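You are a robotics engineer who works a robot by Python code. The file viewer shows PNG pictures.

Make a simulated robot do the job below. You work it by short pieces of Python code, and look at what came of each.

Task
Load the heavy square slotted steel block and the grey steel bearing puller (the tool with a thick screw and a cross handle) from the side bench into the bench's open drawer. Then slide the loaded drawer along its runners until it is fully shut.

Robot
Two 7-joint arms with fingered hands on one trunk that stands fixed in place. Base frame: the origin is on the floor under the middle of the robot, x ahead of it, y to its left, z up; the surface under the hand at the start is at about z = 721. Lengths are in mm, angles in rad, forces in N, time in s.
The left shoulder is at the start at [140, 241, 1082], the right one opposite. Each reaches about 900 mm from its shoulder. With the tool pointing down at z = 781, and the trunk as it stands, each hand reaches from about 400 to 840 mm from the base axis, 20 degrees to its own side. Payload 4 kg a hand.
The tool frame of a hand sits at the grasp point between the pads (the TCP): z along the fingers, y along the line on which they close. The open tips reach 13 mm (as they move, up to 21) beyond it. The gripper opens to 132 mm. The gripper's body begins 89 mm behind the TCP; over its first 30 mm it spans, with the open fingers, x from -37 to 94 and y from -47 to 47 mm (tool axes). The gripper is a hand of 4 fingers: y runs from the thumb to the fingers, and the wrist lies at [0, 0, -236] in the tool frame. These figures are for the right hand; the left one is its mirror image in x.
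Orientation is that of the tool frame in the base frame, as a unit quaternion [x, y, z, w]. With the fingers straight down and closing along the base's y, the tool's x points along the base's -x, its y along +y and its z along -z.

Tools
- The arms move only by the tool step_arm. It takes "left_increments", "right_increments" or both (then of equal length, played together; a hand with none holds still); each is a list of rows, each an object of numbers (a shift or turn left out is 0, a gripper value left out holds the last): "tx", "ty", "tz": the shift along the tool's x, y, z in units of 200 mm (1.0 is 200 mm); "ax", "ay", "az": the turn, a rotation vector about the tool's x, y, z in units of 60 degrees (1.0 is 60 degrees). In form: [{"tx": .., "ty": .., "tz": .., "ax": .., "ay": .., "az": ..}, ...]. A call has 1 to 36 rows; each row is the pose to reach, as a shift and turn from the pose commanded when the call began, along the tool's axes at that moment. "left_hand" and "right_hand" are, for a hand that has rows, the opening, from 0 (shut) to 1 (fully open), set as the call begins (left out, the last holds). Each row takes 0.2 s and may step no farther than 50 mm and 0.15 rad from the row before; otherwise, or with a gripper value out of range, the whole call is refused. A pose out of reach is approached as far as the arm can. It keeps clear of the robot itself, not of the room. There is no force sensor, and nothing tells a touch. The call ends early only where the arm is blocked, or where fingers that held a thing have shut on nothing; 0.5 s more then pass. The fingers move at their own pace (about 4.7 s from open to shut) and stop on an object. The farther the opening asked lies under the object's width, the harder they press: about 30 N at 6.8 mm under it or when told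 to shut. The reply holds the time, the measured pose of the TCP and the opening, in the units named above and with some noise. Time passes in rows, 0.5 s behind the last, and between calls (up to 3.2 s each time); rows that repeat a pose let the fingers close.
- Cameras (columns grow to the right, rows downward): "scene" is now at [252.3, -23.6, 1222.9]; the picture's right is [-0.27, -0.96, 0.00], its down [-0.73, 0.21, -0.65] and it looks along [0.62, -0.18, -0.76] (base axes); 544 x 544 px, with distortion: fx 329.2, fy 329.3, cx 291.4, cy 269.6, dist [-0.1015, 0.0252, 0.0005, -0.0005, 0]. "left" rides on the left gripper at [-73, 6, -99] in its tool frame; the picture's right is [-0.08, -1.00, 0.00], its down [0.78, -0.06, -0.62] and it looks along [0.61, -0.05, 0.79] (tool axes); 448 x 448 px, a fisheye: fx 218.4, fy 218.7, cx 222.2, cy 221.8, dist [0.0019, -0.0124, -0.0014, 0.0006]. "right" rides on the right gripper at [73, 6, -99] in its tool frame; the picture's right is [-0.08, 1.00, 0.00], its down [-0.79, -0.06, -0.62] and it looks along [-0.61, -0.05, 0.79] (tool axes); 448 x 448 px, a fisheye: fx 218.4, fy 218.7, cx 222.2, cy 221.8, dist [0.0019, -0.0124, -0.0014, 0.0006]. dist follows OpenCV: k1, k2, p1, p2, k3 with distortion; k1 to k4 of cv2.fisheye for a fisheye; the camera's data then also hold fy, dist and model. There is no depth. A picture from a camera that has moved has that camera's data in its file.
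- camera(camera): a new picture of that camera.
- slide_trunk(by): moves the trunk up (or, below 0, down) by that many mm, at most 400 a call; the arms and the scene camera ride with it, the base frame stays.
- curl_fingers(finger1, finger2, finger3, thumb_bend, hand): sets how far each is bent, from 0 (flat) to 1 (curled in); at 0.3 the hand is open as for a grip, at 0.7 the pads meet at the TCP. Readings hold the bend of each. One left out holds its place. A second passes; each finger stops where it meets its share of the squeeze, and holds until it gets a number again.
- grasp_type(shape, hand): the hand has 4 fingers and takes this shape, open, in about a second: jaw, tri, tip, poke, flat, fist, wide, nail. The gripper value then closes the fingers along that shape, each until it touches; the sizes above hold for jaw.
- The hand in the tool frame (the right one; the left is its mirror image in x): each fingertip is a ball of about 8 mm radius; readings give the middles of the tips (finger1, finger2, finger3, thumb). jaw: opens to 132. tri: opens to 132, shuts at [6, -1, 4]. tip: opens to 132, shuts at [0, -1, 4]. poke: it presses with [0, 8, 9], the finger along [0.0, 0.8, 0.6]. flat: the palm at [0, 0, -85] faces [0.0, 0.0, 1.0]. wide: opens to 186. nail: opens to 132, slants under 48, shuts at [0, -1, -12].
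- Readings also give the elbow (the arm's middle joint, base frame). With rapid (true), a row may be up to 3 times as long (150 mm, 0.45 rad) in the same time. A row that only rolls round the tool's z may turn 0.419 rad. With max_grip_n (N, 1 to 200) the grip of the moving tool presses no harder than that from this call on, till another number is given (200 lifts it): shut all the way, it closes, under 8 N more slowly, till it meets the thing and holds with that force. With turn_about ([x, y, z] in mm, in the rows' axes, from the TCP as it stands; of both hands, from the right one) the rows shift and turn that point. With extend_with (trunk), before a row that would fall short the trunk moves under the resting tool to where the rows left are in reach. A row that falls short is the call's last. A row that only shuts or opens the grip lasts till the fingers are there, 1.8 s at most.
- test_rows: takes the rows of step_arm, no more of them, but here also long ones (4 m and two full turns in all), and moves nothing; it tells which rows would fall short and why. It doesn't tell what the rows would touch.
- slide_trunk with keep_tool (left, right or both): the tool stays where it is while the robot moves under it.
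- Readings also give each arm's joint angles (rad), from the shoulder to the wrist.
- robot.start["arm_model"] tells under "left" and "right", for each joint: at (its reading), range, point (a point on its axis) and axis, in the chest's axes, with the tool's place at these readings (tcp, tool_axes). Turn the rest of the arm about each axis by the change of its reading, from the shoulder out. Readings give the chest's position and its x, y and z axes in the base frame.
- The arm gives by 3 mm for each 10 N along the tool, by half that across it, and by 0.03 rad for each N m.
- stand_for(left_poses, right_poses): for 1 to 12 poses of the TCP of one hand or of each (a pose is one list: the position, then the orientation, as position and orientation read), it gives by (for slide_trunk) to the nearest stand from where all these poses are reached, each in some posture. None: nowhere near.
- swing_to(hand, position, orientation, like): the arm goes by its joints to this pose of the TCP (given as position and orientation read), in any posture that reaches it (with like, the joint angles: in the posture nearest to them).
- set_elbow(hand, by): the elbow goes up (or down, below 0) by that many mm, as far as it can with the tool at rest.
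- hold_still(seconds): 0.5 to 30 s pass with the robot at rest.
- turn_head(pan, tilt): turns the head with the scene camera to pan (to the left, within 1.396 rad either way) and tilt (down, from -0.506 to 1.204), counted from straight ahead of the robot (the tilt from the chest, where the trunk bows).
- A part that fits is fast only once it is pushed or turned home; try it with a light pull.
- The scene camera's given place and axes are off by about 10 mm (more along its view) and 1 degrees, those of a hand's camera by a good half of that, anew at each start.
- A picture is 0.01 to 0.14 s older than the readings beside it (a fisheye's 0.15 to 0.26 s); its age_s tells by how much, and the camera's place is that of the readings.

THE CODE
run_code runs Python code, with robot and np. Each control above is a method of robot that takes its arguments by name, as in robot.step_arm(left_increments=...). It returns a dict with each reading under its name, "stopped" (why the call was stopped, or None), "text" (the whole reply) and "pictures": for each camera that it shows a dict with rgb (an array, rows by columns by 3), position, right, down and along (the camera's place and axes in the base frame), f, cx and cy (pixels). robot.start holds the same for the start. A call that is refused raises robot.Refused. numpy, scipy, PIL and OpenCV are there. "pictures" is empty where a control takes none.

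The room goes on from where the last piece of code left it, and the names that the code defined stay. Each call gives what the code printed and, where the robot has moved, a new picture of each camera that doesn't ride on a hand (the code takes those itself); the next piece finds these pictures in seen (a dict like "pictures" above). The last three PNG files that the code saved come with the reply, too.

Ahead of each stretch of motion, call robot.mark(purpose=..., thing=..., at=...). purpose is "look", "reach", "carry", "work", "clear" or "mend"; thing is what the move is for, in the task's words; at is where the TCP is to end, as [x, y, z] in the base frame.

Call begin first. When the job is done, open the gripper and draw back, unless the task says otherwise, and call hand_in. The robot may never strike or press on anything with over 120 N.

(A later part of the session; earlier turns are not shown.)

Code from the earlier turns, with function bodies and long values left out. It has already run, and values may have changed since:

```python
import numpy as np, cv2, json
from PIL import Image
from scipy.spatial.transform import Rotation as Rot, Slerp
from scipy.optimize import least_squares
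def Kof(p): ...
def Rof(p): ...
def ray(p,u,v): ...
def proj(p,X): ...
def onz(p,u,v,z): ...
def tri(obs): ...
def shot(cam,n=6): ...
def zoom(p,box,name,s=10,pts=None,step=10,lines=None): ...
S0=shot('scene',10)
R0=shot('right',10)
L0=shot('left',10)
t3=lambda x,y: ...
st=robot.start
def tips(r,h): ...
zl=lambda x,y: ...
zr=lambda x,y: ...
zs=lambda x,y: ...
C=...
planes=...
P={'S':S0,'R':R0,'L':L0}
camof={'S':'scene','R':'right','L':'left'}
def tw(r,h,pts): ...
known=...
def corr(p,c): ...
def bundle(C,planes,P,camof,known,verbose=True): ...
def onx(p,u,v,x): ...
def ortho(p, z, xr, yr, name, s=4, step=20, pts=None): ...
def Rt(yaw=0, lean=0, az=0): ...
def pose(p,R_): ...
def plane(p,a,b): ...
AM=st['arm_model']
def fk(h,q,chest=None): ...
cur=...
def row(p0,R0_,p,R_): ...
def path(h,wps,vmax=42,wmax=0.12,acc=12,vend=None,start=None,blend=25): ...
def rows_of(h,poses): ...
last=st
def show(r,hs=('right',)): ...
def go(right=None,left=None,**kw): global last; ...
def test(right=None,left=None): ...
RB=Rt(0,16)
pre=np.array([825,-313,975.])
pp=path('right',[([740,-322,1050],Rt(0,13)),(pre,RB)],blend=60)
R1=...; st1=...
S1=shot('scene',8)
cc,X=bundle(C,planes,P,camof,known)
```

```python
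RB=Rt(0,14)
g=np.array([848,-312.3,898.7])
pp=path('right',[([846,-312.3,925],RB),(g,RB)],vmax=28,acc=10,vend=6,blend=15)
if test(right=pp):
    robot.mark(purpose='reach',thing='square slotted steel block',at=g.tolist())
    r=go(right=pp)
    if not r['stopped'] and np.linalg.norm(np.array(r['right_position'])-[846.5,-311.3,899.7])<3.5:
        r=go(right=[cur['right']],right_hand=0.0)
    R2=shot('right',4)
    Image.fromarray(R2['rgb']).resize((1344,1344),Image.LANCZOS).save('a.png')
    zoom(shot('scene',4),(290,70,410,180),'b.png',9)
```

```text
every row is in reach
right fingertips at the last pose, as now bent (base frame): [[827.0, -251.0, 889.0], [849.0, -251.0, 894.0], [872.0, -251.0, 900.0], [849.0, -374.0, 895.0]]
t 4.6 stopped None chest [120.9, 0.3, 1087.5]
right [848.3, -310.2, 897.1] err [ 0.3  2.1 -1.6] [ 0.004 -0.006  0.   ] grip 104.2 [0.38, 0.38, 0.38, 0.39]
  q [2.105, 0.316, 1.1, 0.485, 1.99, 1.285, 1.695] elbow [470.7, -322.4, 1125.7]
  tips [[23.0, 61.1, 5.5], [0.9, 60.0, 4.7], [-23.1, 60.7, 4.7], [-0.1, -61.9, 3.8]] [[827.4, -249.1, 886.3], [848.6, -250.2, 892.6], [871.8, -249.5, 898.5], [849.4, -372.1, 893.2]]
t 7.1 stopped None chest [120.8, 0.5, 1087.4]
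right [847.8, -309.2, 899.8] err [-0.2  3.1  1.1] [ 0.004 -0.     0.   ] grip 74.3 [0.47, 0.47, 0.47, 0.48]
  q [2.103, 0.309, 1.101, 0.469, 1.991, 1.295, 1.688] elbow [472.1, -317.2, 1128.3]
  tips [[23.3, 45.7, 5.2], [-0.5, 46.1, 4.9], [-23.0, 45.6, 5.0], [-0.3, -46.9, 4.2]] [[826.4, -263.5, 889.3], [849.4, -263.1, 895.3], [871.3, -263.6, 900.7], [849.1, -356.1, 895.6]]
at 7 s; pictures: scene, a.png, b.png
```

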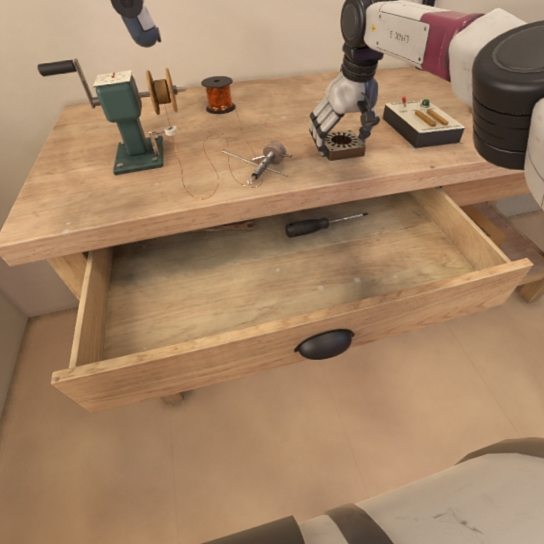

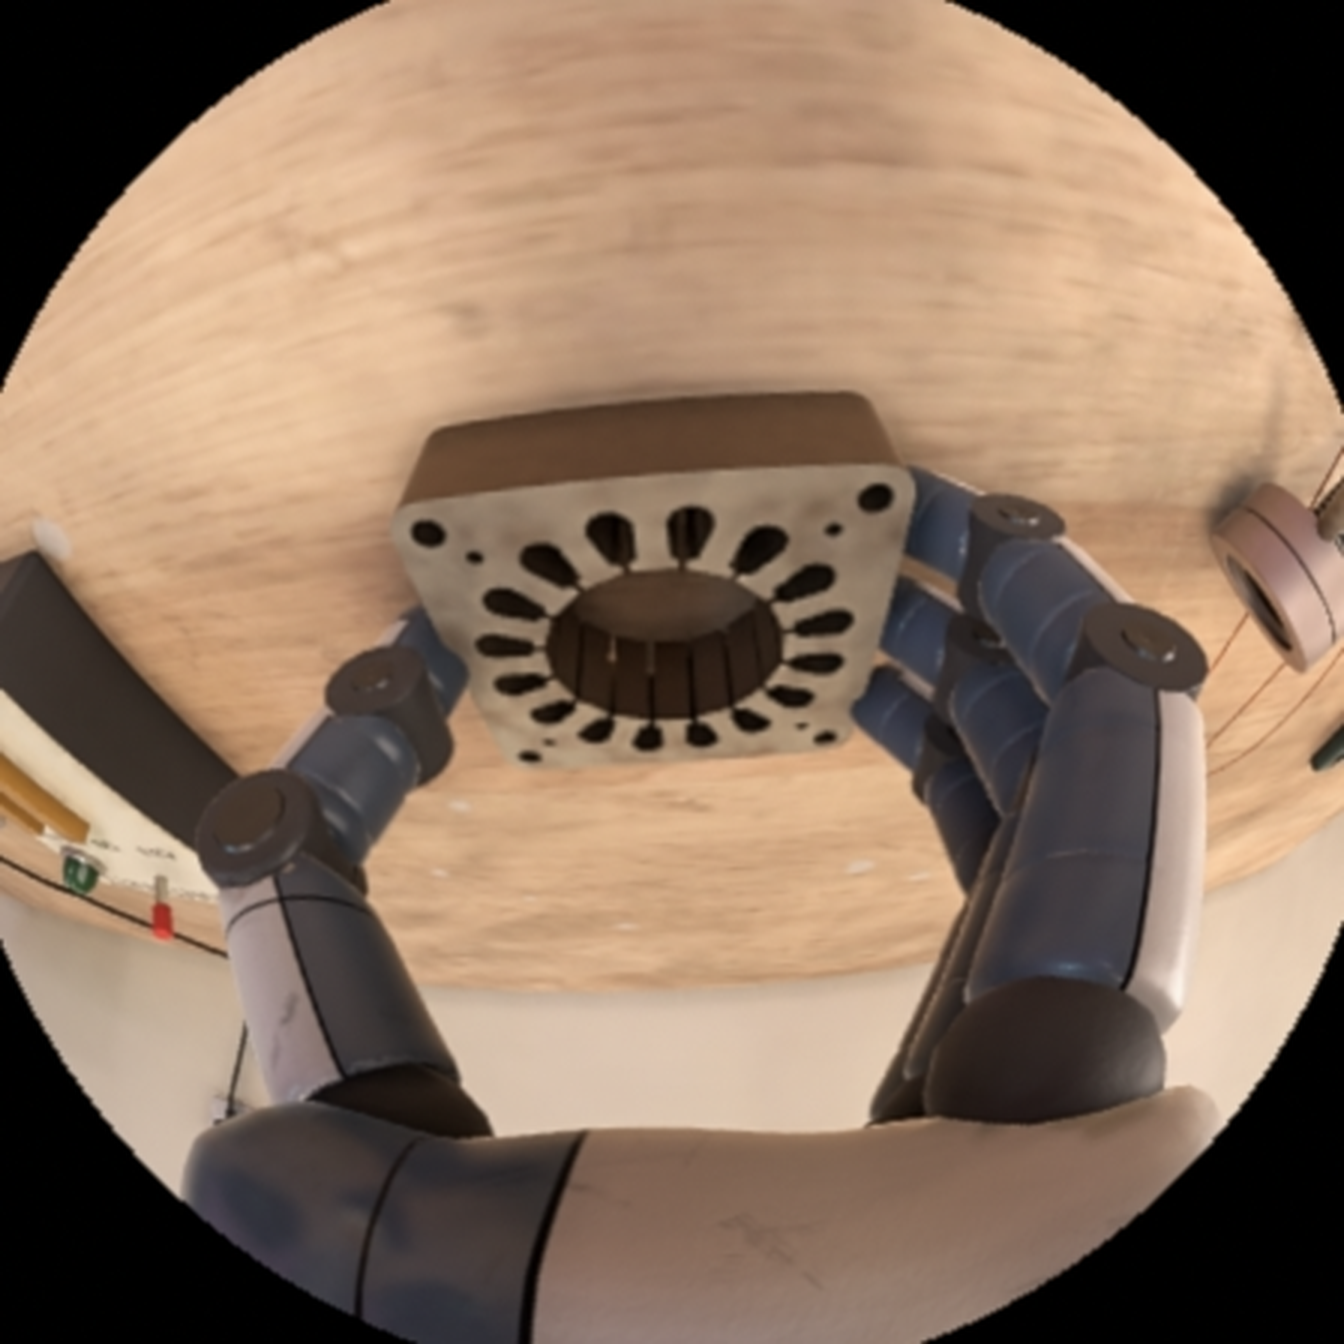

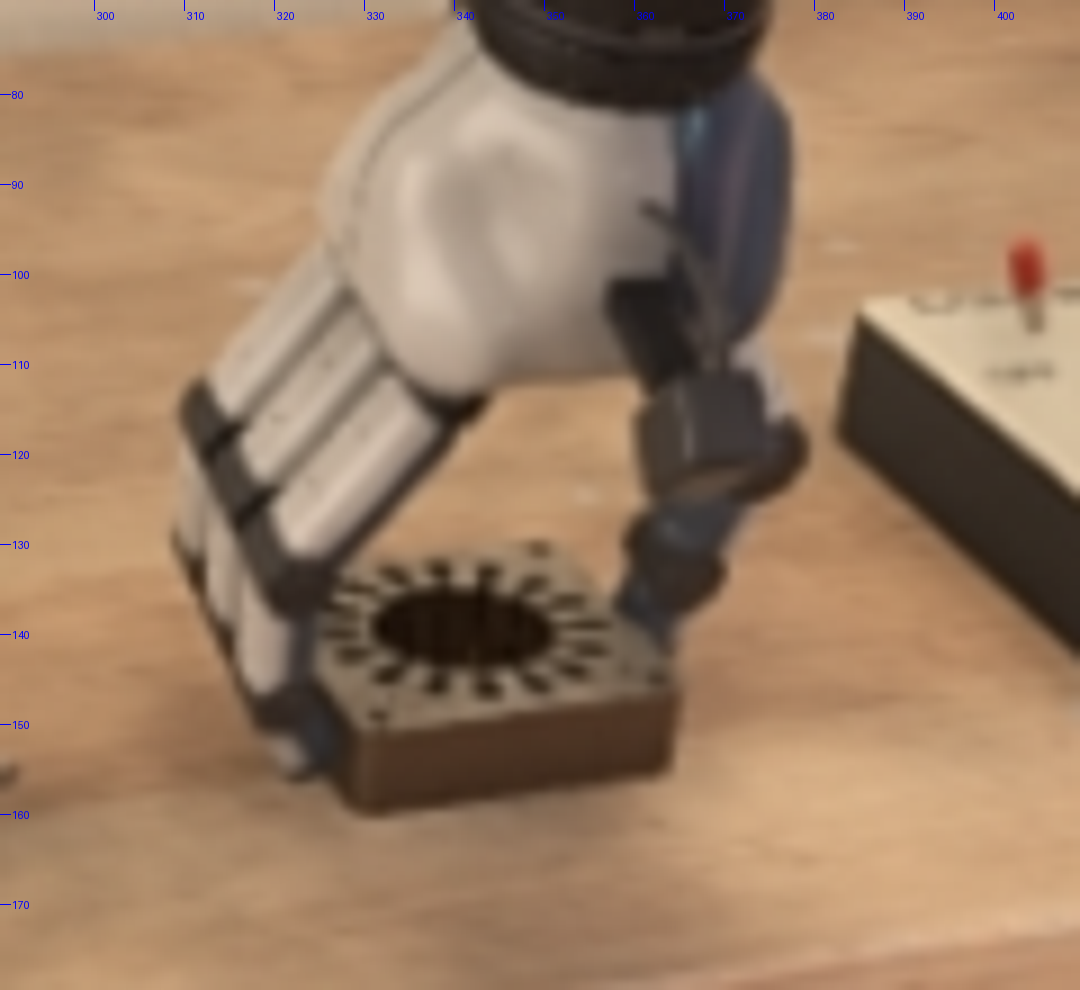

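```python
pp=path('right',[([844,-312.3,922],RB),([815,-318,936],RB)],vmax=25,acc=6,vend=10,blend=12)
dest=np.array([655,-370,740.])
if test(right=pp+[(np.array([660,-365,935.]),RB),(dest,RB)]):
    robot.mark(purpose='carry',thing='square slotted steel block',at=dest.tolist())
    r=go(right=pp)
    R3=shot('right',4)
    Image.fromarray(np.hstack([R2['rgb'],R3['rgb']])).resize((1792,896),Image.LANCZOS).save('a.png')
    zoom(shot('scene',4),(290,70,410,180),'b.png',8)
```

```text
every row is in reach
right fingertips at the last pose, as now bent (base frame): [[634.0, -324.0, 730.0], [657.0, -324.0, 735.0], [679.0, -324.0, 741.0], [656.0, -417.0, 736.0]]
t 8.6 stopped None chest [121.5, 0.1, 1087.3]
right [813.9, -318.3, 936.4] err [-1.1 -0.3  0.4] [-0.    -0.006  0.002] grip 73.9 [0.47, 0.47, 0.47, 0.48]
  q [2.26, 0.485, 1.065, 0.852, 1.944, 1.278, 1.862] elbow [444.2, -380.8, 1171.8]
  tips [[23.3, 45.7, 5.2], [-0.5, 46.1, 4.9], [-23.0, 45.6, 5.0], [-0.3, -46.9, 4.2]] [[792.5, -272.6, 925.6], [815.5, -272.2, 931.8], [837.3, -272.7, 937.3], [815.3, -365.2, 932.4]]
at 9 s; pictures: scene, a.png, b.png
```

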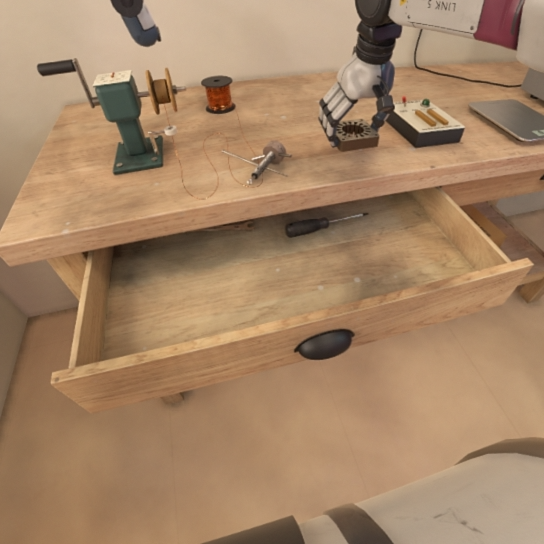

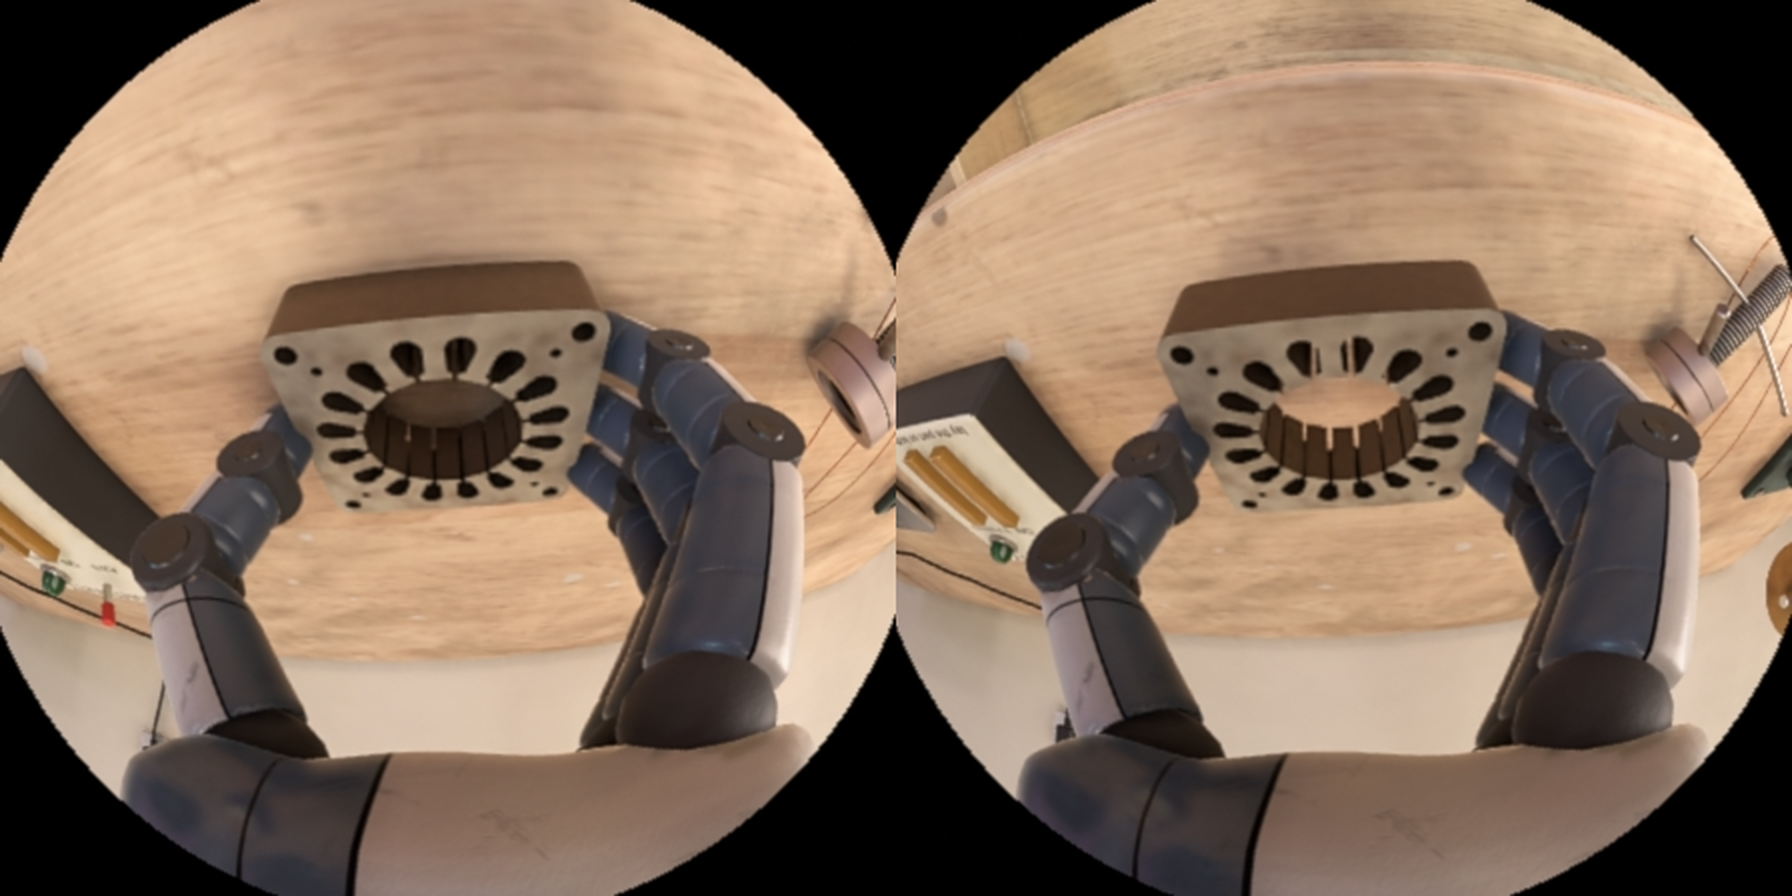

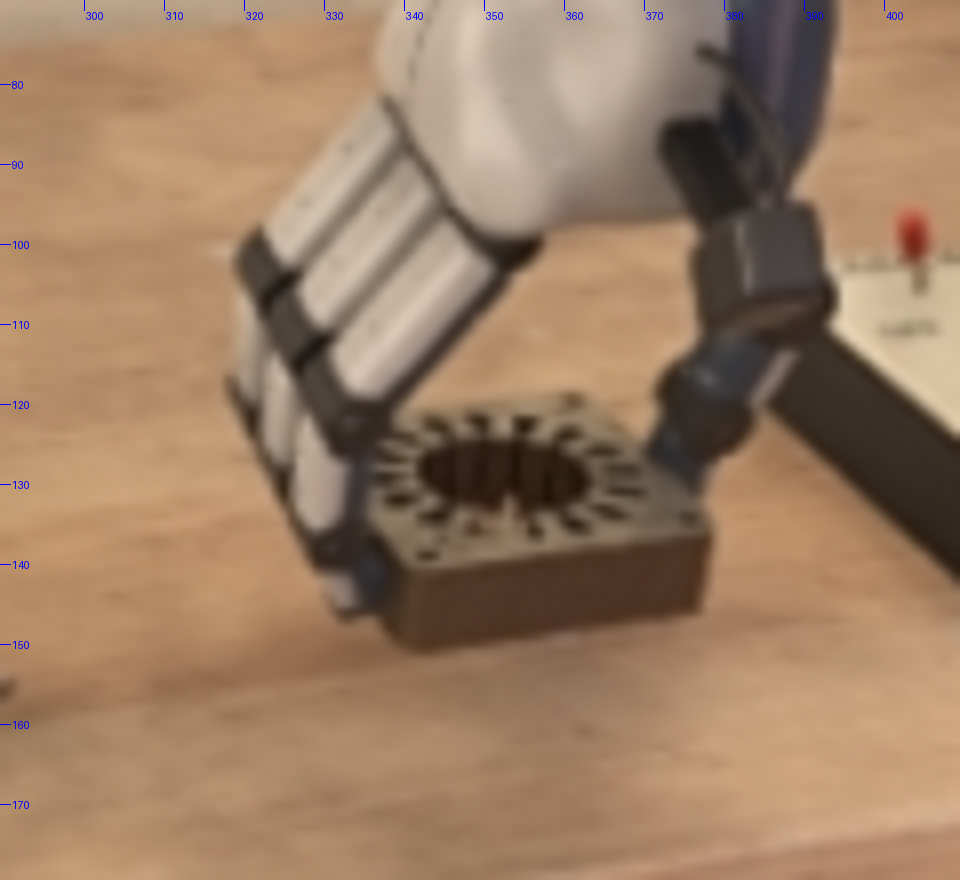

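```python
dest=np.array([657,-370,739.7])
pp=path('right',[([657,-370,932],RB),(dest,RB)],vmax=36,acc=12,vend=4,blend=55)
print(len(pp),[p[0].round(0).tolist() for p in pp])
if test(right=pp):
    robot.mark(purpose='carry',thing='square slotted steel block',at=dest.tolist())
    r=go(right=pp)
    R4=shot('right',4)
    Image.fromarray(np.hstack([R2['rgb'],R4['rgb']])).resize((1792,896),Image.LANCZOS).save('a.png')
    S4=shot('scene',4)
    zoom(S4,(330,170,480,330),'b.png',7)
```

```text
15 [[804.0, -322.0, 936.0], [781.0, -329.0, 935.0], [747.0, -340.0, 934.0], [713.0, -352.0, 933.0], [684.0, -361.0, 927.0], [666.0, -367.0, 910.0], [657.0, -370.0, 883.0], [657.0, -370.0, 851.0], [657.0, -370.0, 823.0], [657.0, -370.0, 799.0], [657.0, -370.0, 780.0], [657.0, -370.0, 764.0], [657.0, -370.0, 752.0], [657.0, -370.0, 744.0], [657.0, -370.0, 740.0]]
every row is in reach
right fingertips at the last pose, as now bent (base frame): [[636.0, -324.0, 729.0], [659.0, -324.0, 735.0], [681.0, -324.0, 741.0], [658.0, -417.0, 736.0]]
t 12.0 stopped None chest [119.7, 0.2, 1090.3]
right [657.3, -368.2, 740.4] err [0.3 1.8 0.7] [ 0.006 -0.     0.001] grip 73.6 [0.47, 0.47, 0.47, 0.48]
  q [2.201, 0.944, 0.84, 1.655, 1.527, 0.862, 2.29] elbow [357.2, -508.3, 1123.6]
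  tips [[23.3, 45.7, 5.2], [-0.5, 46.1, 4.9], [-23.0, 45.6, 5.0], [-0.3, -46.9, 4.2]] [[635.9, -322.5, 730.0], [658.9, -322.1, 736.0], [680.8, -322.6, 741.4], [658.6, -415.1, 736.1]]
at 12 s; pictures: scene, a.png, b.png
```

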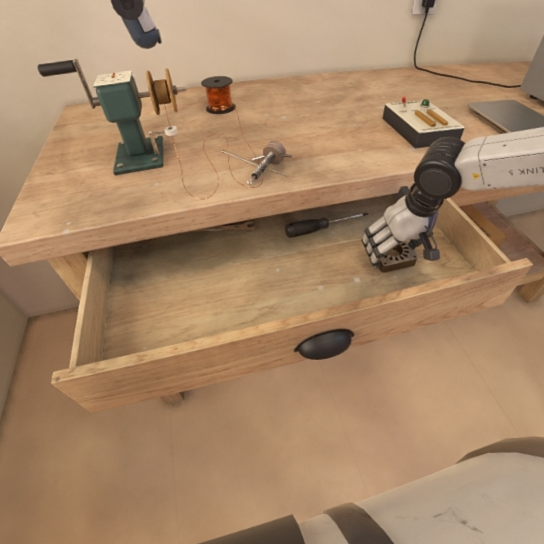

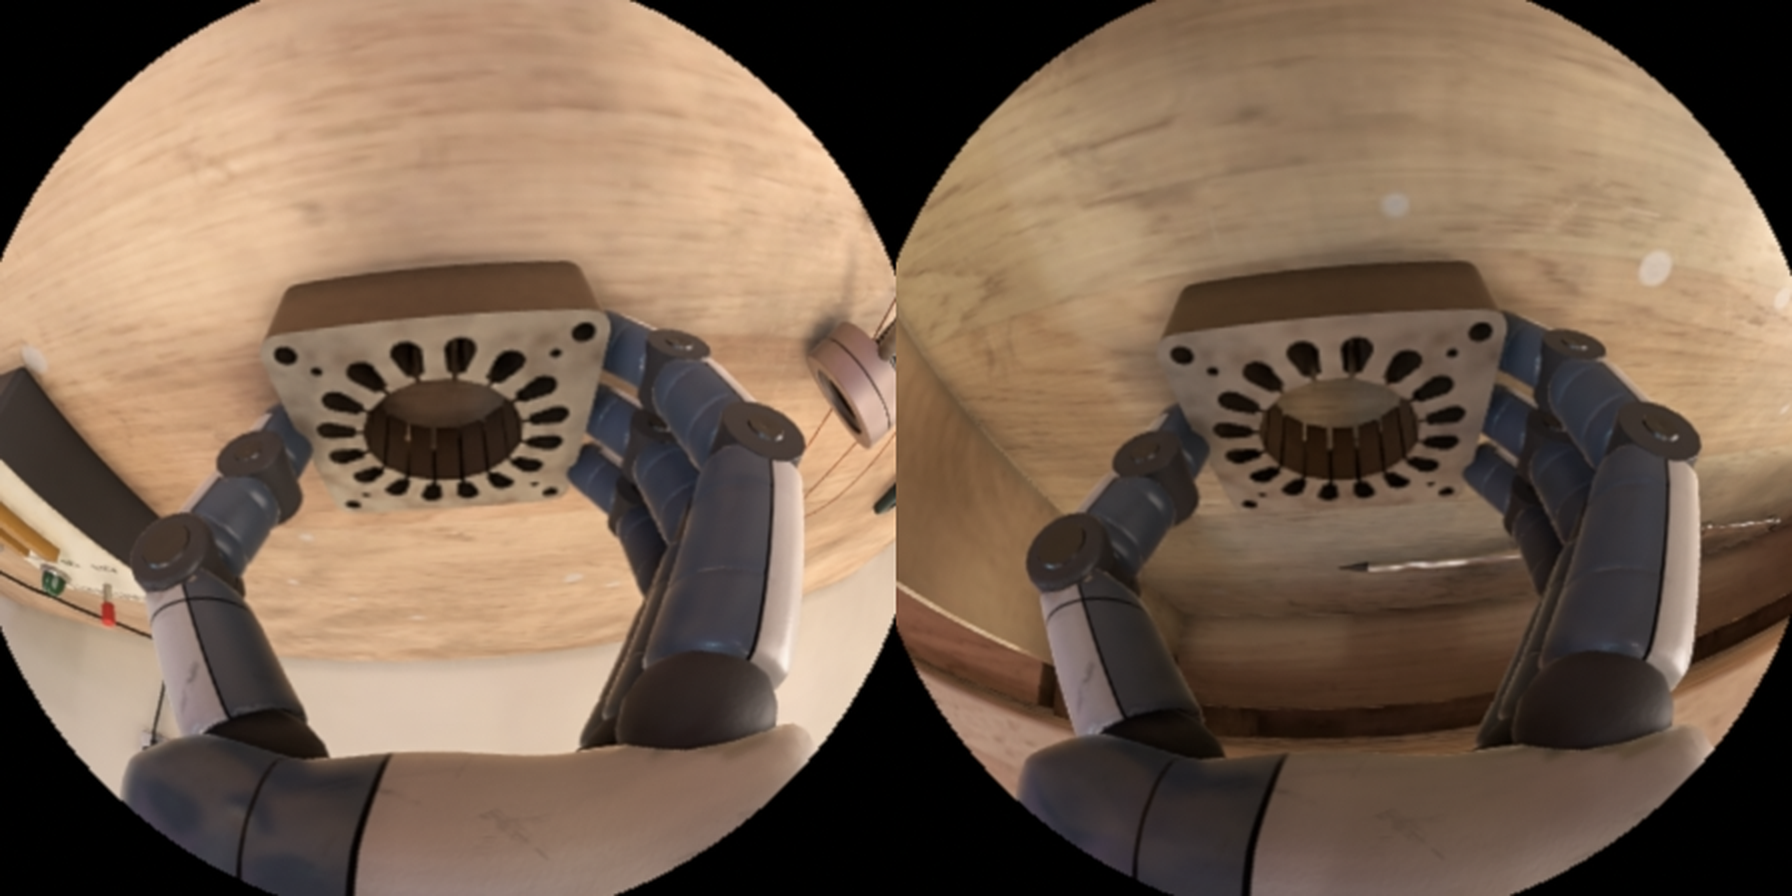

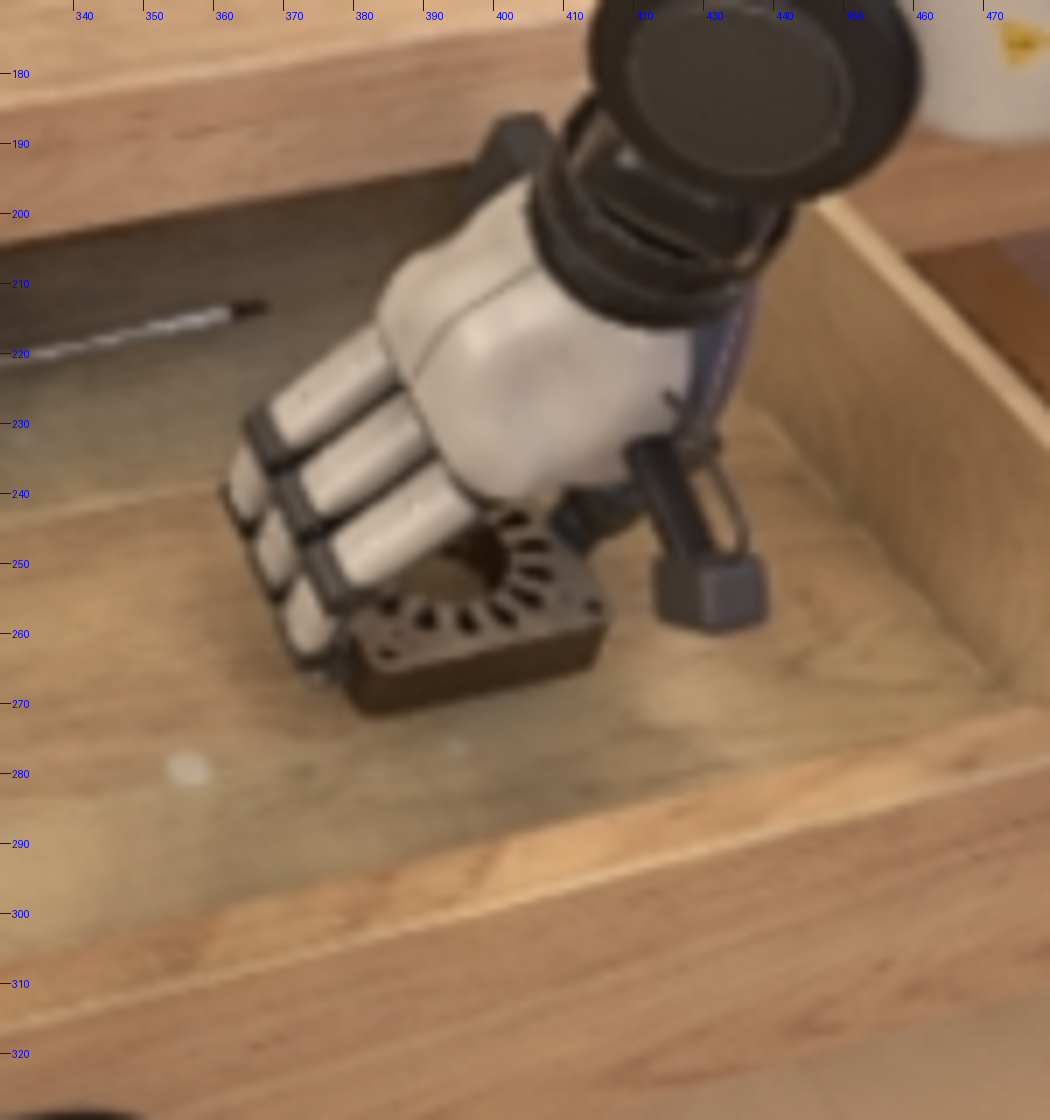

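```python
t2=lambda x,y:(x/2-.5,y/2-.5)
P['R4']=R4; camof['R4']='right'; P['R2']=R2; camof['R2']='right'; P['R3']=R3; camof['R3']='right'
C['A']['R4']=t2(1655.5-896,268); C['D']['R4']=t2(1394.5-896,205)
for k,uv in {'hNL':(875,497),'hNR':(428,533),'hFL':(825,737),'hFR':(530,757),'sp1':(860,866),'sp4':(52,540)}.items(): C[k]['R2']=t3(*uv)
for k,uv in {'knot':(939,217),'sp4':(1018,350),'sp1':(1464,547),'barR':(1693,238),'pegR':(1724,309)}.items(): C[k]['R3']=t2(uv[0]-896,uv[1])
cc,X=bundle(C,planes,P,camof,known)
Q={n:corr(P[n],cc[camof[n]]) for n in P}
zoom(R2,(390,145,448,235),'a.png',11)
zoom(R3,(365,110,448,220),'b.png',10)
```

```text
cost 25.91256881700039
scene [  7.8  -2.5 -11.3] [0.86 0.2  0.39]
right [-0.6  2.8 -1.4] [-0.07  0.18  0.5 ]
left [ 1.3  3.1 -3.6] [-0.11 -0.08 -0.13]
hNL [ 813.1 -277.1  902. ] {'S': [-0.2, 0.2], 'R': [0.7, 0.0], 'R1': [0.1, -0.2], 'R2': [-0.2, 0.1]}
hNR [ 813.  -346.4  901.8] {'S': [0.3, 0.2], 'R': [-0.1, 0.1], 'R1': [0.1, -0.4], 'R2': [0.0, 0.2]}
hFL [ 882.3 -277.3  901.9] {'S': [-0.1, 0.2], 'R': [0.2, 0.2], 'R1': [0.1, -0.3], 'R2': [-0.1, 0.2]}
hFR [ 882.3 -346.6  901.8] {'S': [0.1, -0.1], 'R': [0.0, 0.5], 'R1': [0.0, -0.2], 'R2': [-0.0, 0.1]}
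A [ 614.6 -272.5  722.4] {'S': [0.1, 0.1], 'R': [0.2, 0.1], 'L': [0.1, -0.1], 'R4': [-0.0, -0.0]}
B [ 616.2 -194.7  722.4] {'S': [0.2, 0.1], 'R': [0.3, 0.0], 'L': [0.1, -0.1]}
C [ 684.8 -125.5  722.4] {'S': [0.2, 0.0], 'R': [0.1, 0.3], 'L': [-0.1, 0.1]}
D [ 600.2 -352.5  722.4] {'S': [-0.1, -0.1], 'R': [-0.2, 0.0], 'R4': [0.0, -0.0]}
E [573.5 143.8 722.4] {'S': [0.0, 0.0], 'L': [-0.0, -0.1]}
F [542.2 110.5 722.4] {'R': [0.0, -0.1], 'L': [0.0, -0.1]}
fL [485.  233.4 827.8] {'S': [0.0, 0.1], 'R': [-0.2, 0.0], 'L': [-0.1, -0.1]}
fLi [501.4 233.1 827.7] {'S': [0.0, -0.2], 'R': [-0.3, -0.2], 'L': [-0.2, 0.2]}
fR [ 482.2 -538.3  827.7] {'S': [-0.2, -0.2], 'R': [-0.5, -0.8], 'L': [-0.2, -0.2]}
fRi [ 498.5 -538.9  827.6] {'S': [-0.1, -0.2], 'R': [0.0, -0.2], 'L': [0.2, 0.2]}
benchL [729.9 344.7 880.7] {'R': [-0.3, 0.3], 'L': [-0.0, 0.2]}
benchLb [728.  345.6 835. ] {'S': [0.1, -0.0], 'R': [-0.0, -0.0], 'L': [-0.1, 0.0]}
knot [ 730.7 -469.   881. ] {'S': [0.6, 0.2], 'R': [-0.3, 0.1], 'R1': [-0.1, -0.5], 'R3': [1.6, 0.4]}
sp1 [1038.  -236.4  880.7] {'S': [-0.1, -0.2], 'R': [0.0, 0.1], 'R1': [0.1, -0.3], 'R2': [0.1, 0.3], 'R3': [-0.2, -0.2]}
sp2 [732.  225.2 880.7] {'S': [-0.0, 0.0], 'L': [0.1, -0.0]}
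barR [ 773.4 -173.1  882.6] {'S': [-0.2, -0.2], 'R': [0.2, -0.9], 'L': [0.1, 0.4], 'R1': [0.6, -0.1], 'R3': [-1.1, 0.3]}
red [ 929.4 -499.8  940.6] {'S': [0.0, 0.0], 'R': [0.0, 0.0]}
barL [849.7 -63.1 913.6] {'S': [0.0, 0.0], 'R1': [0.0, 0.0]}
pegR [ 782.8 -181.5  919.1] {'S': [-0.1, -0.1], 'R1': [0.6, -0.9], 'R': [0.2, 0.4], 'R3': [-1.0, 0.2]}
sp4 [ 807.4 -466.8  880.5] {'R': [0.1, 0.1], 'R1': [-0.1, -0.4], 'R2': [-0.7, 0.0], 'R3': [0.8, 0.4]}
S [-1.7 -1.6]
S [0.3 1. ]
S [0.2 0.3]
S [0.4 0.3]
R [-1.2  1. ]
R [-1.1 -0.2]
R [-1. -1.]
R [1.1 1.6]
L [-0.1 -0.9]
L [ 0.5 -0.2]
L [ 0.6 -0.5]
L [ 1.2 -0.6]
at 12 s; pictures: a.png, b.png
```

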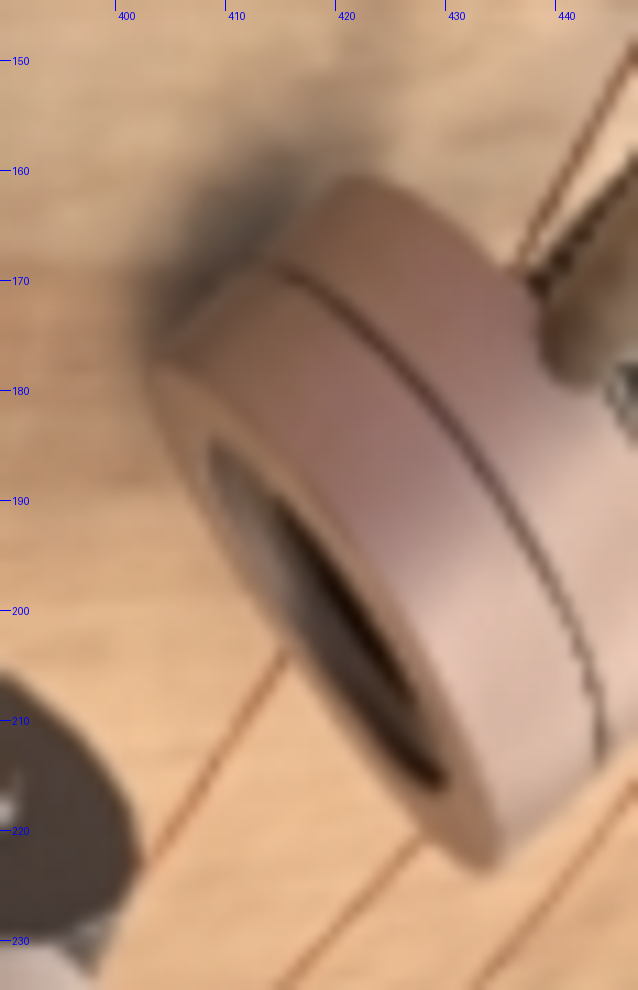

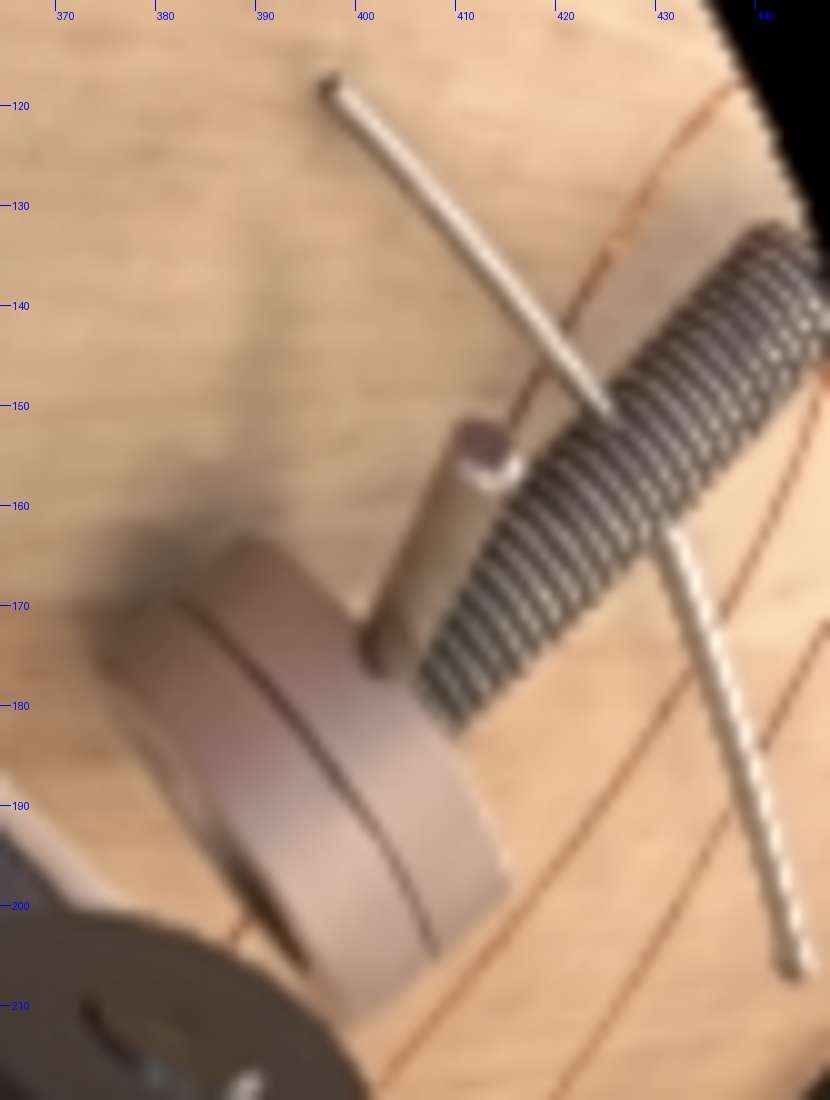

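```python
def unz(box,s,pts): return [(box[0]+x/s-.5,box[1]+y/s-.5) for x,y in pts]
obs=[('S',1,unz((195,115),12,[(817,440),(830,398),(880,383),(940,393),(1000,440),(1010,578),(960,590),(915,570)])),
('S',-1,unz((195,115),12,[(950,307),(1010,320),(1060,370),(1090,430)])),
('R1',-1,unz((340,70),11,[(165,780),(230,830),(310,915),(390,1025),(445,1145),(370,1075),(260,950),(200,865)])),
('R1',0,unz((340,70),11,[(250,712),(340,790),(430,890),(500,985),(540,1060)])),
('R1',1,unz((340,70),11,[(320,652),(400,695),(480,785),(550,865),(605,990)])),
('R2',-1,unz((390,145),11,[(145,360),(200,390),(300,490),(400,640),(480,790),(488,872),(400,800),(290,650),(200,510)])),
('R2',0,unz((390,145),11,[(270,262),(350,320),(450,430),(540,570),(595,700),(600,765)])),
('R2',1,unz((390,145),11,[(355,175),(450,215)]))]
def axis_of(az,el): return np.array([np.cos(az)*np.cos(el),np.sin(az)*np.cos(el),np.sin(el)])
def circ(c,a,r,n=360):
    u=np.cross(a,[0,0,1]); u/=np.linalg.norm(u); v=np.cross(u,a); t=np.linspace(0,2*np.pi,n)
    return c+r*(np.outer(np.cos(t),u)+np.outer(np.sin(t),v))
def dpoly(uv,q):
    a=uv[:-1]; b=uv[1:]; t=np.clip(((q-a)*(b-a)).sum(1)/((b-a)**2).sum(1),0,1); return np.linalg.norm(a+t[:,None]*(b-a)-q,axis=1).min()
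def res(x):
    a=axis_of(x[3],x[4]); r=[]
    for n,k,pts in obs:
        uv=proj(Q[n],circ(x[:3]+a*k*x[6]/2,a,x[5]))
        r+=[dpoly(uv,np.array(q)) for q in pts]
    return r
o=least_squares(res,[833,-163,902,np.radians(138),-0.1,21,20],x_scale=[1,1,1,.03,.03,1,1])
xd=o.x; print(o.cost,xd[:3].round(1),np.degrees(xd[3:5]).round(1),xd[5:].round(1))
print('shaft end',tri([(Q['S'],254,176),(Q['L'],335.5,13.2),(Q['R1'],421.3,104.6)]))
print('tip',tri([(Q['S'],248.8,181.3),(Q['L'],327,16.5)]))
print('cross',tri([(Q['S'],261.3,166),(Q['R1'],405.5,122.5),(Q['R3'],428,156)]))
print('pegroot',tri([(Q['S'],278.5,153.8),(Q['R1'],380,137),(Q['R3'],403.5,175),(Q['R2'],442,176)]))
a=axis_of(xd[3],xd[4])
zoom(S0,(215,130,300,195),'a.png',12,lines=[proj(Q['S'],circ(xd[:3]+a*k*xd[6]/2,a,xd[5])) for k in (-1,1)]+[proj(Q['S'],[xd[:3],xd[:3]+a*100])])
```

```text
3.948774181496065 [ 832.3 -162.6  903. ] [138.2  -7.6] [20.7 20.6]
shaft end (array([ 773.15284998, -109.91438187,  893.84225595]), [np.float64(0.5336478121042421), np.float64(0.675953950778203), np.float64(0.3610564570623428)])
tip (array([759.36649439, -95.89871124, 892.53626599]), [np.float64(1.1907855932198863), np.float64(1.190785593219855)])
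cross (array([ 796.31512931, -128.78004375,  897.84047026]), [np.float64(0.08962453003152168), np.float64(0.7643881452957251), np.float64(0.738583662815791)])
pegroot (array([ 811.7343052 , -167.09840826,  908.9176018 ]), [np.float64(0.3097510407775859), np.float64(1.0469276423536429), np.float64(0.7818252641931829), np.float64(0.3694574495656985)])
at 12 s; pictures: a.png
```

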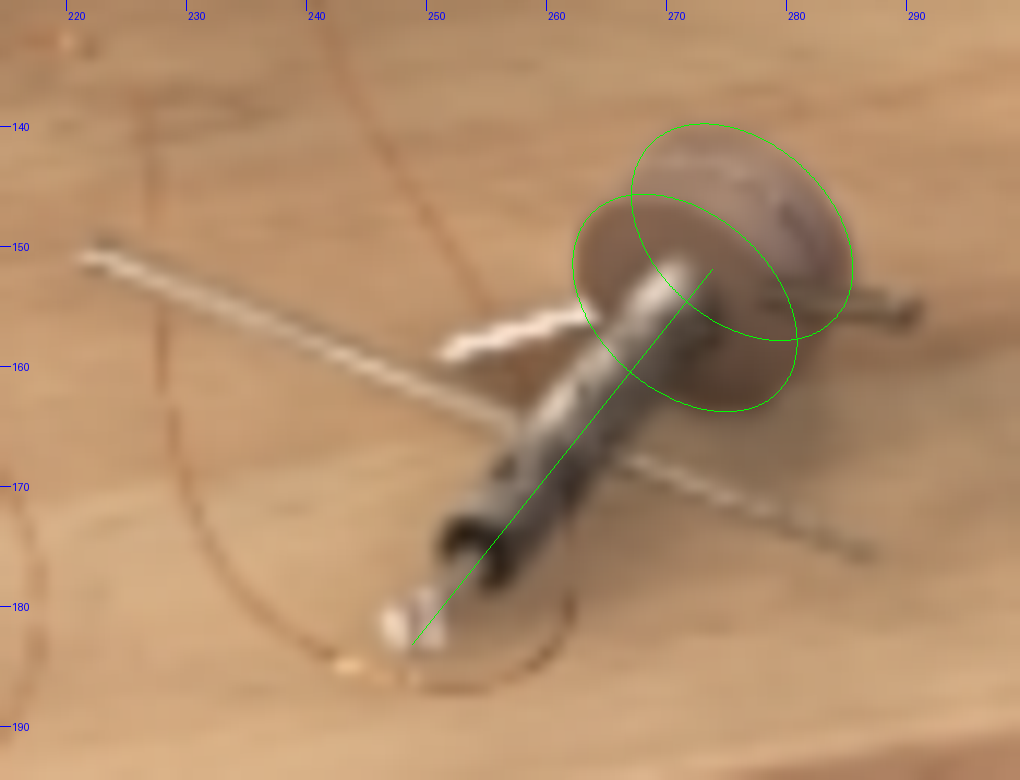

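```python
ax_=axis_of(xd[3],xd[4]); b_=np.cross(ax_,[0,0,1]); b_/=np.linalg.norm(b_)
RP0=Rot.from_matrix(np.c_[ax_,b_,np.cross(ax_,b_)])
RP=RP0*Rot.from_rotvec([-np.radians(12),0,0])
print(RP.as_matrix().T.round(3))
zt=RP.apply([0,0,1]); yt=RP.apply([0,1,0])
gP=xd[:3]+2*ax_-3.0*zt+0.7*yt
preP=gP-70*zt
pp=[cur['right']]+path('right',[([655,-368,850],RB),([670,-345,955],Slerp([0,1],Rot.concatenate([RB,RP]))(0.2)),(preP,RP)],vmax=44,acc=12,vend=12,blend=50)
print(gP,len(pp),[p[0].round(0).tolist() for p in pp])
if test(right=pp+[(gP,RP)]):
    robot.mark(purpose='clear',thing='square slotted steel block',at=cur['right'][0].tolist())
    r=go(right=pp[:1],right_hand=0.74)
    robot.mark(purpose='reach',thing='grey steel bearing puller',at=gP.tolist())
    r=go(right=pp[1:])
    R5=shot('right',8); st5=r
    Image.fromarray(R5['rgb']).resize((1344,1344),Image.LANCZOS).save('a.png')
```

```text
[[-0.739  0.661 -0.132]
 [ 0.632  0.747  0.206]
 [ 0.235  0.069 -0.97 ]]
[ 830.58398533 -160.98499812  905.74894303] 14 [[657.0, -370.0, 740.0], [657.0, -370.0, 752.0], [656.0, -369.0, 775.0], [656.0, -369.0, 811.0], [657.0, -365.0, 855.0], [662.0, -358.0, 897.0], [671.0, -345.0, 934.0], [689.0, -322.0, 955.0], [715.0, -289.0, 961.0], [742.0, -255.0, 964.0], [769.0, -221.0, 968.0], [792.0, -194.0, 971.0], [807.0, -175.0, 973.0], [814.0, -166.0, 974.0]]
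every row is in reach
right fingertips at the last pose, as now bent (base frame): [[844.0, -111.0, 908.0], [861.0, -126.0, 911.0], [878.0, -141.0, 914.0], [802.0, -196.0, 893.0]]
t 13.8 stopped None chest [119.6, 0.3, 1090.1]
right [657.0, -369.3, 740.3] err [0.  0.7 0.6] [0.004 0.002 0.002] grip 99.9 [0.38, 0.4, 0.41, 0.4]
  q [2.199, 0.942, 0.84, 1.655, 1.527, 0.862, 2.292] elbow [357.2, -508.3, 1123.6]
  tips [[23.5, 60.9, 5.0], [0.4, 56.5, 5.8], [-22.8, 57.0, 6.1], [0.2, -58.2, 3.4]] [[635.2, -308.4, 730.0], [657.9, -312.8, 734.8], [680.5, -312.2, 740.1], [657.8, -427.5, 736.7]]
t 17.0 stopped None chest [119.5, 0.2, 1090.2]
right [815.6, -165.4, 972.0] err [ 1.5  0.4 -1.6] [-0.001 -0.002  0.002] grip 98.1 [0.41, 0.4, 0.41, 0.4]
  q [2.292, 0.232, 1.073, 0.768, 2.065, 1.314, 2.735] elbow [459.0, -295.0, 1188.7]
  tips [[23.2, 57.8, 4.5], [0.4, 56.5, 5.8], [-22.8, 57.0, 6.1], [0.2, -58.2, 3.4]] [[835.9, -106.5, 976.5], [852.3, -122.5, 978.0], [869.8, -137.4, 980.9], [779.6, -208.6, 956.6]]
at 17 s; pictures: scene, a.png
```

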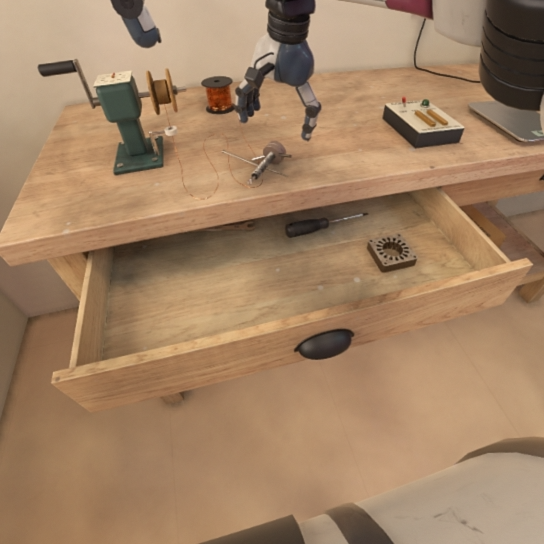

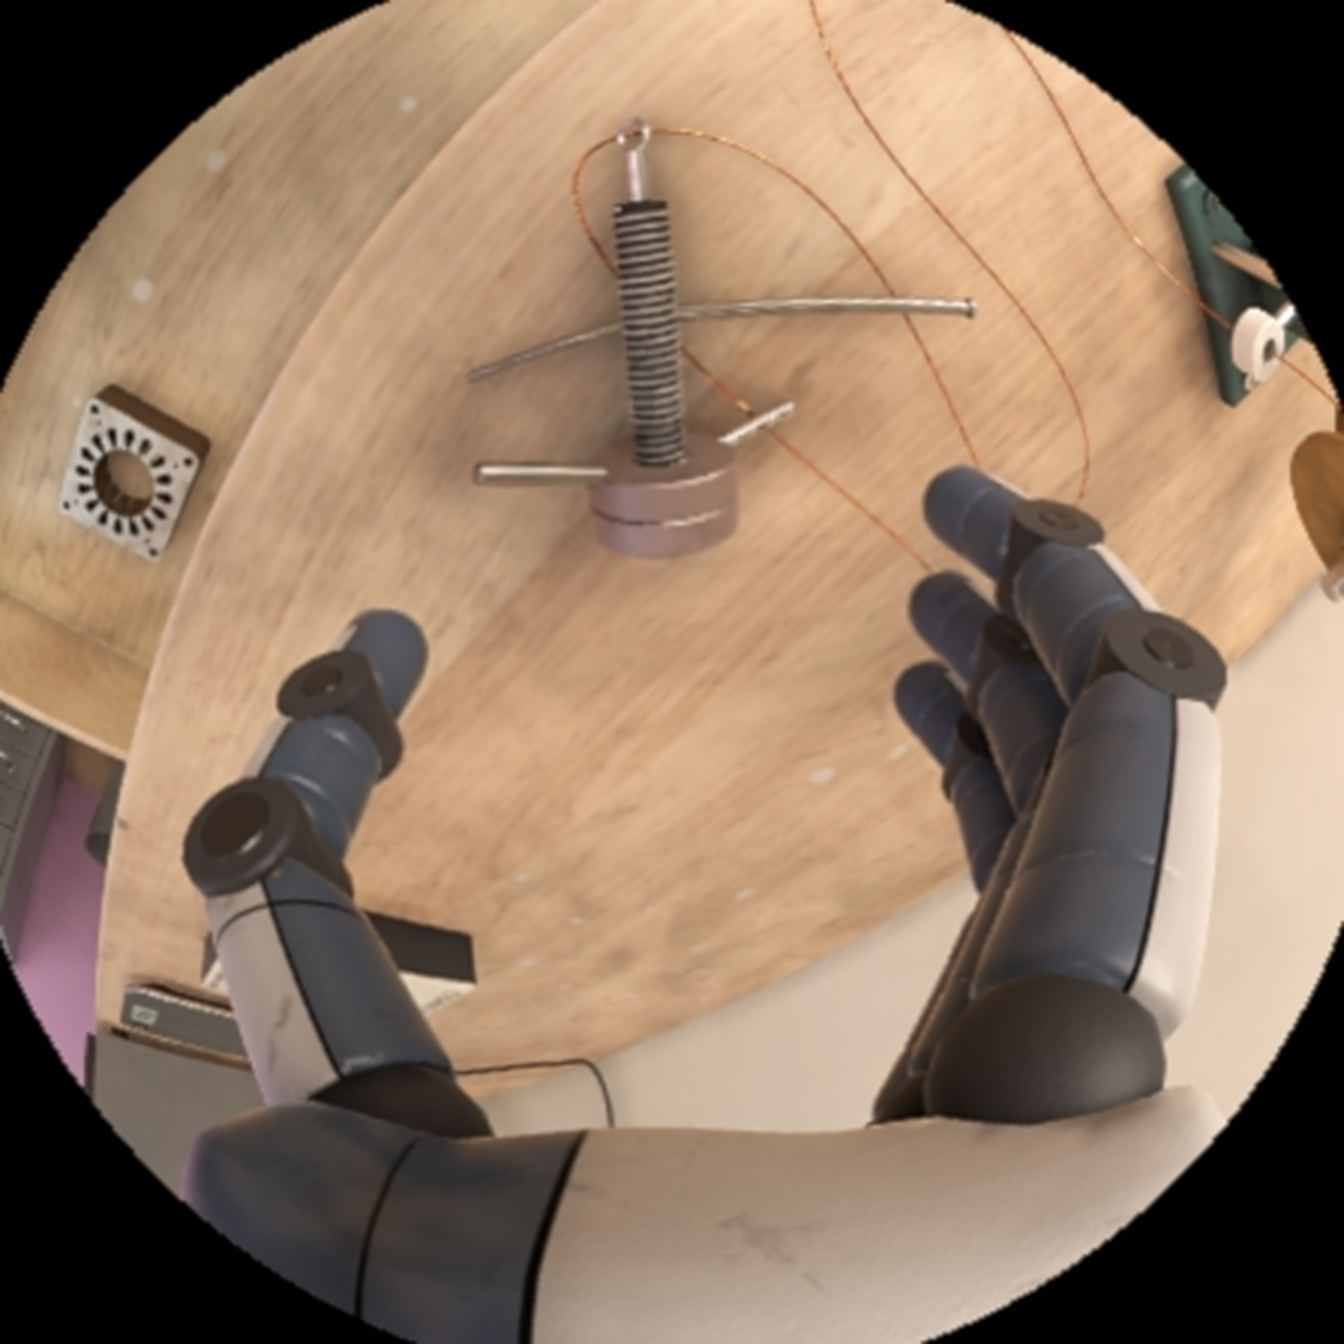

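```python
Q['R5']=corr(R5,cc['right'])
zoom(R5,(145,30,335,200),'a.png',7,lines=[proj(Q['R5'],circ(xd[:3]+ax_*k*xd[6]/2,ax_,xd[5])) for k in (-1,1)],pts=proj(Q['R5'],[X['barL'],X['barR'],X['pegR']]))
print('pegL end',tri([(Q['S'],251.5,159),(Q['R5'],*t3(792,408))]))
print('ring',tri([(Q['S'],248.8,181.3),(Q['R5'],*t3(633,135))]))
for uv in [(575,190),(633,131),(745,408),(850,495),(880,275)]:
    w=onz(Q['R5'],*t3(*uv),881.3); print(w.round(1),proj(Q['S'],w).round(1))
zoom(S0,(215,130,300,195),'b.png',12,pts=[proj(Q['S'],onz(Q['R5'],*t3(*uv),881.3))[0] for uv in [(575,190),(633,131),(700,364),(745,408),(790,443),(850,495),(880,275),(950,400)]])
```

```text
pegL end (array([ 854.55826235, -120.14310503,  882.14903496]), [np.float64(0.2328611399295483), np.float64(0.23286113992956325)])
ring (array([759.75740354, -97.27124414, 892.85856798]), [np.float64(0.31487576055689864), np.float64(0.31487576055692973)])
[ 760.7 -116.9  881.3] [[259.8 184.6]]
[760.1 -95.  881.3] [[248.3 186.7]]
[ 843.3 -131.   881.3] [[257.9 161.3]]
[ 898.1 -126.1  881.3] [[250.4 149. ]]
[840.8 -70.7 881.3] [[228.8 166.6]]
at 17 s; pictures: a.png, b.png
```

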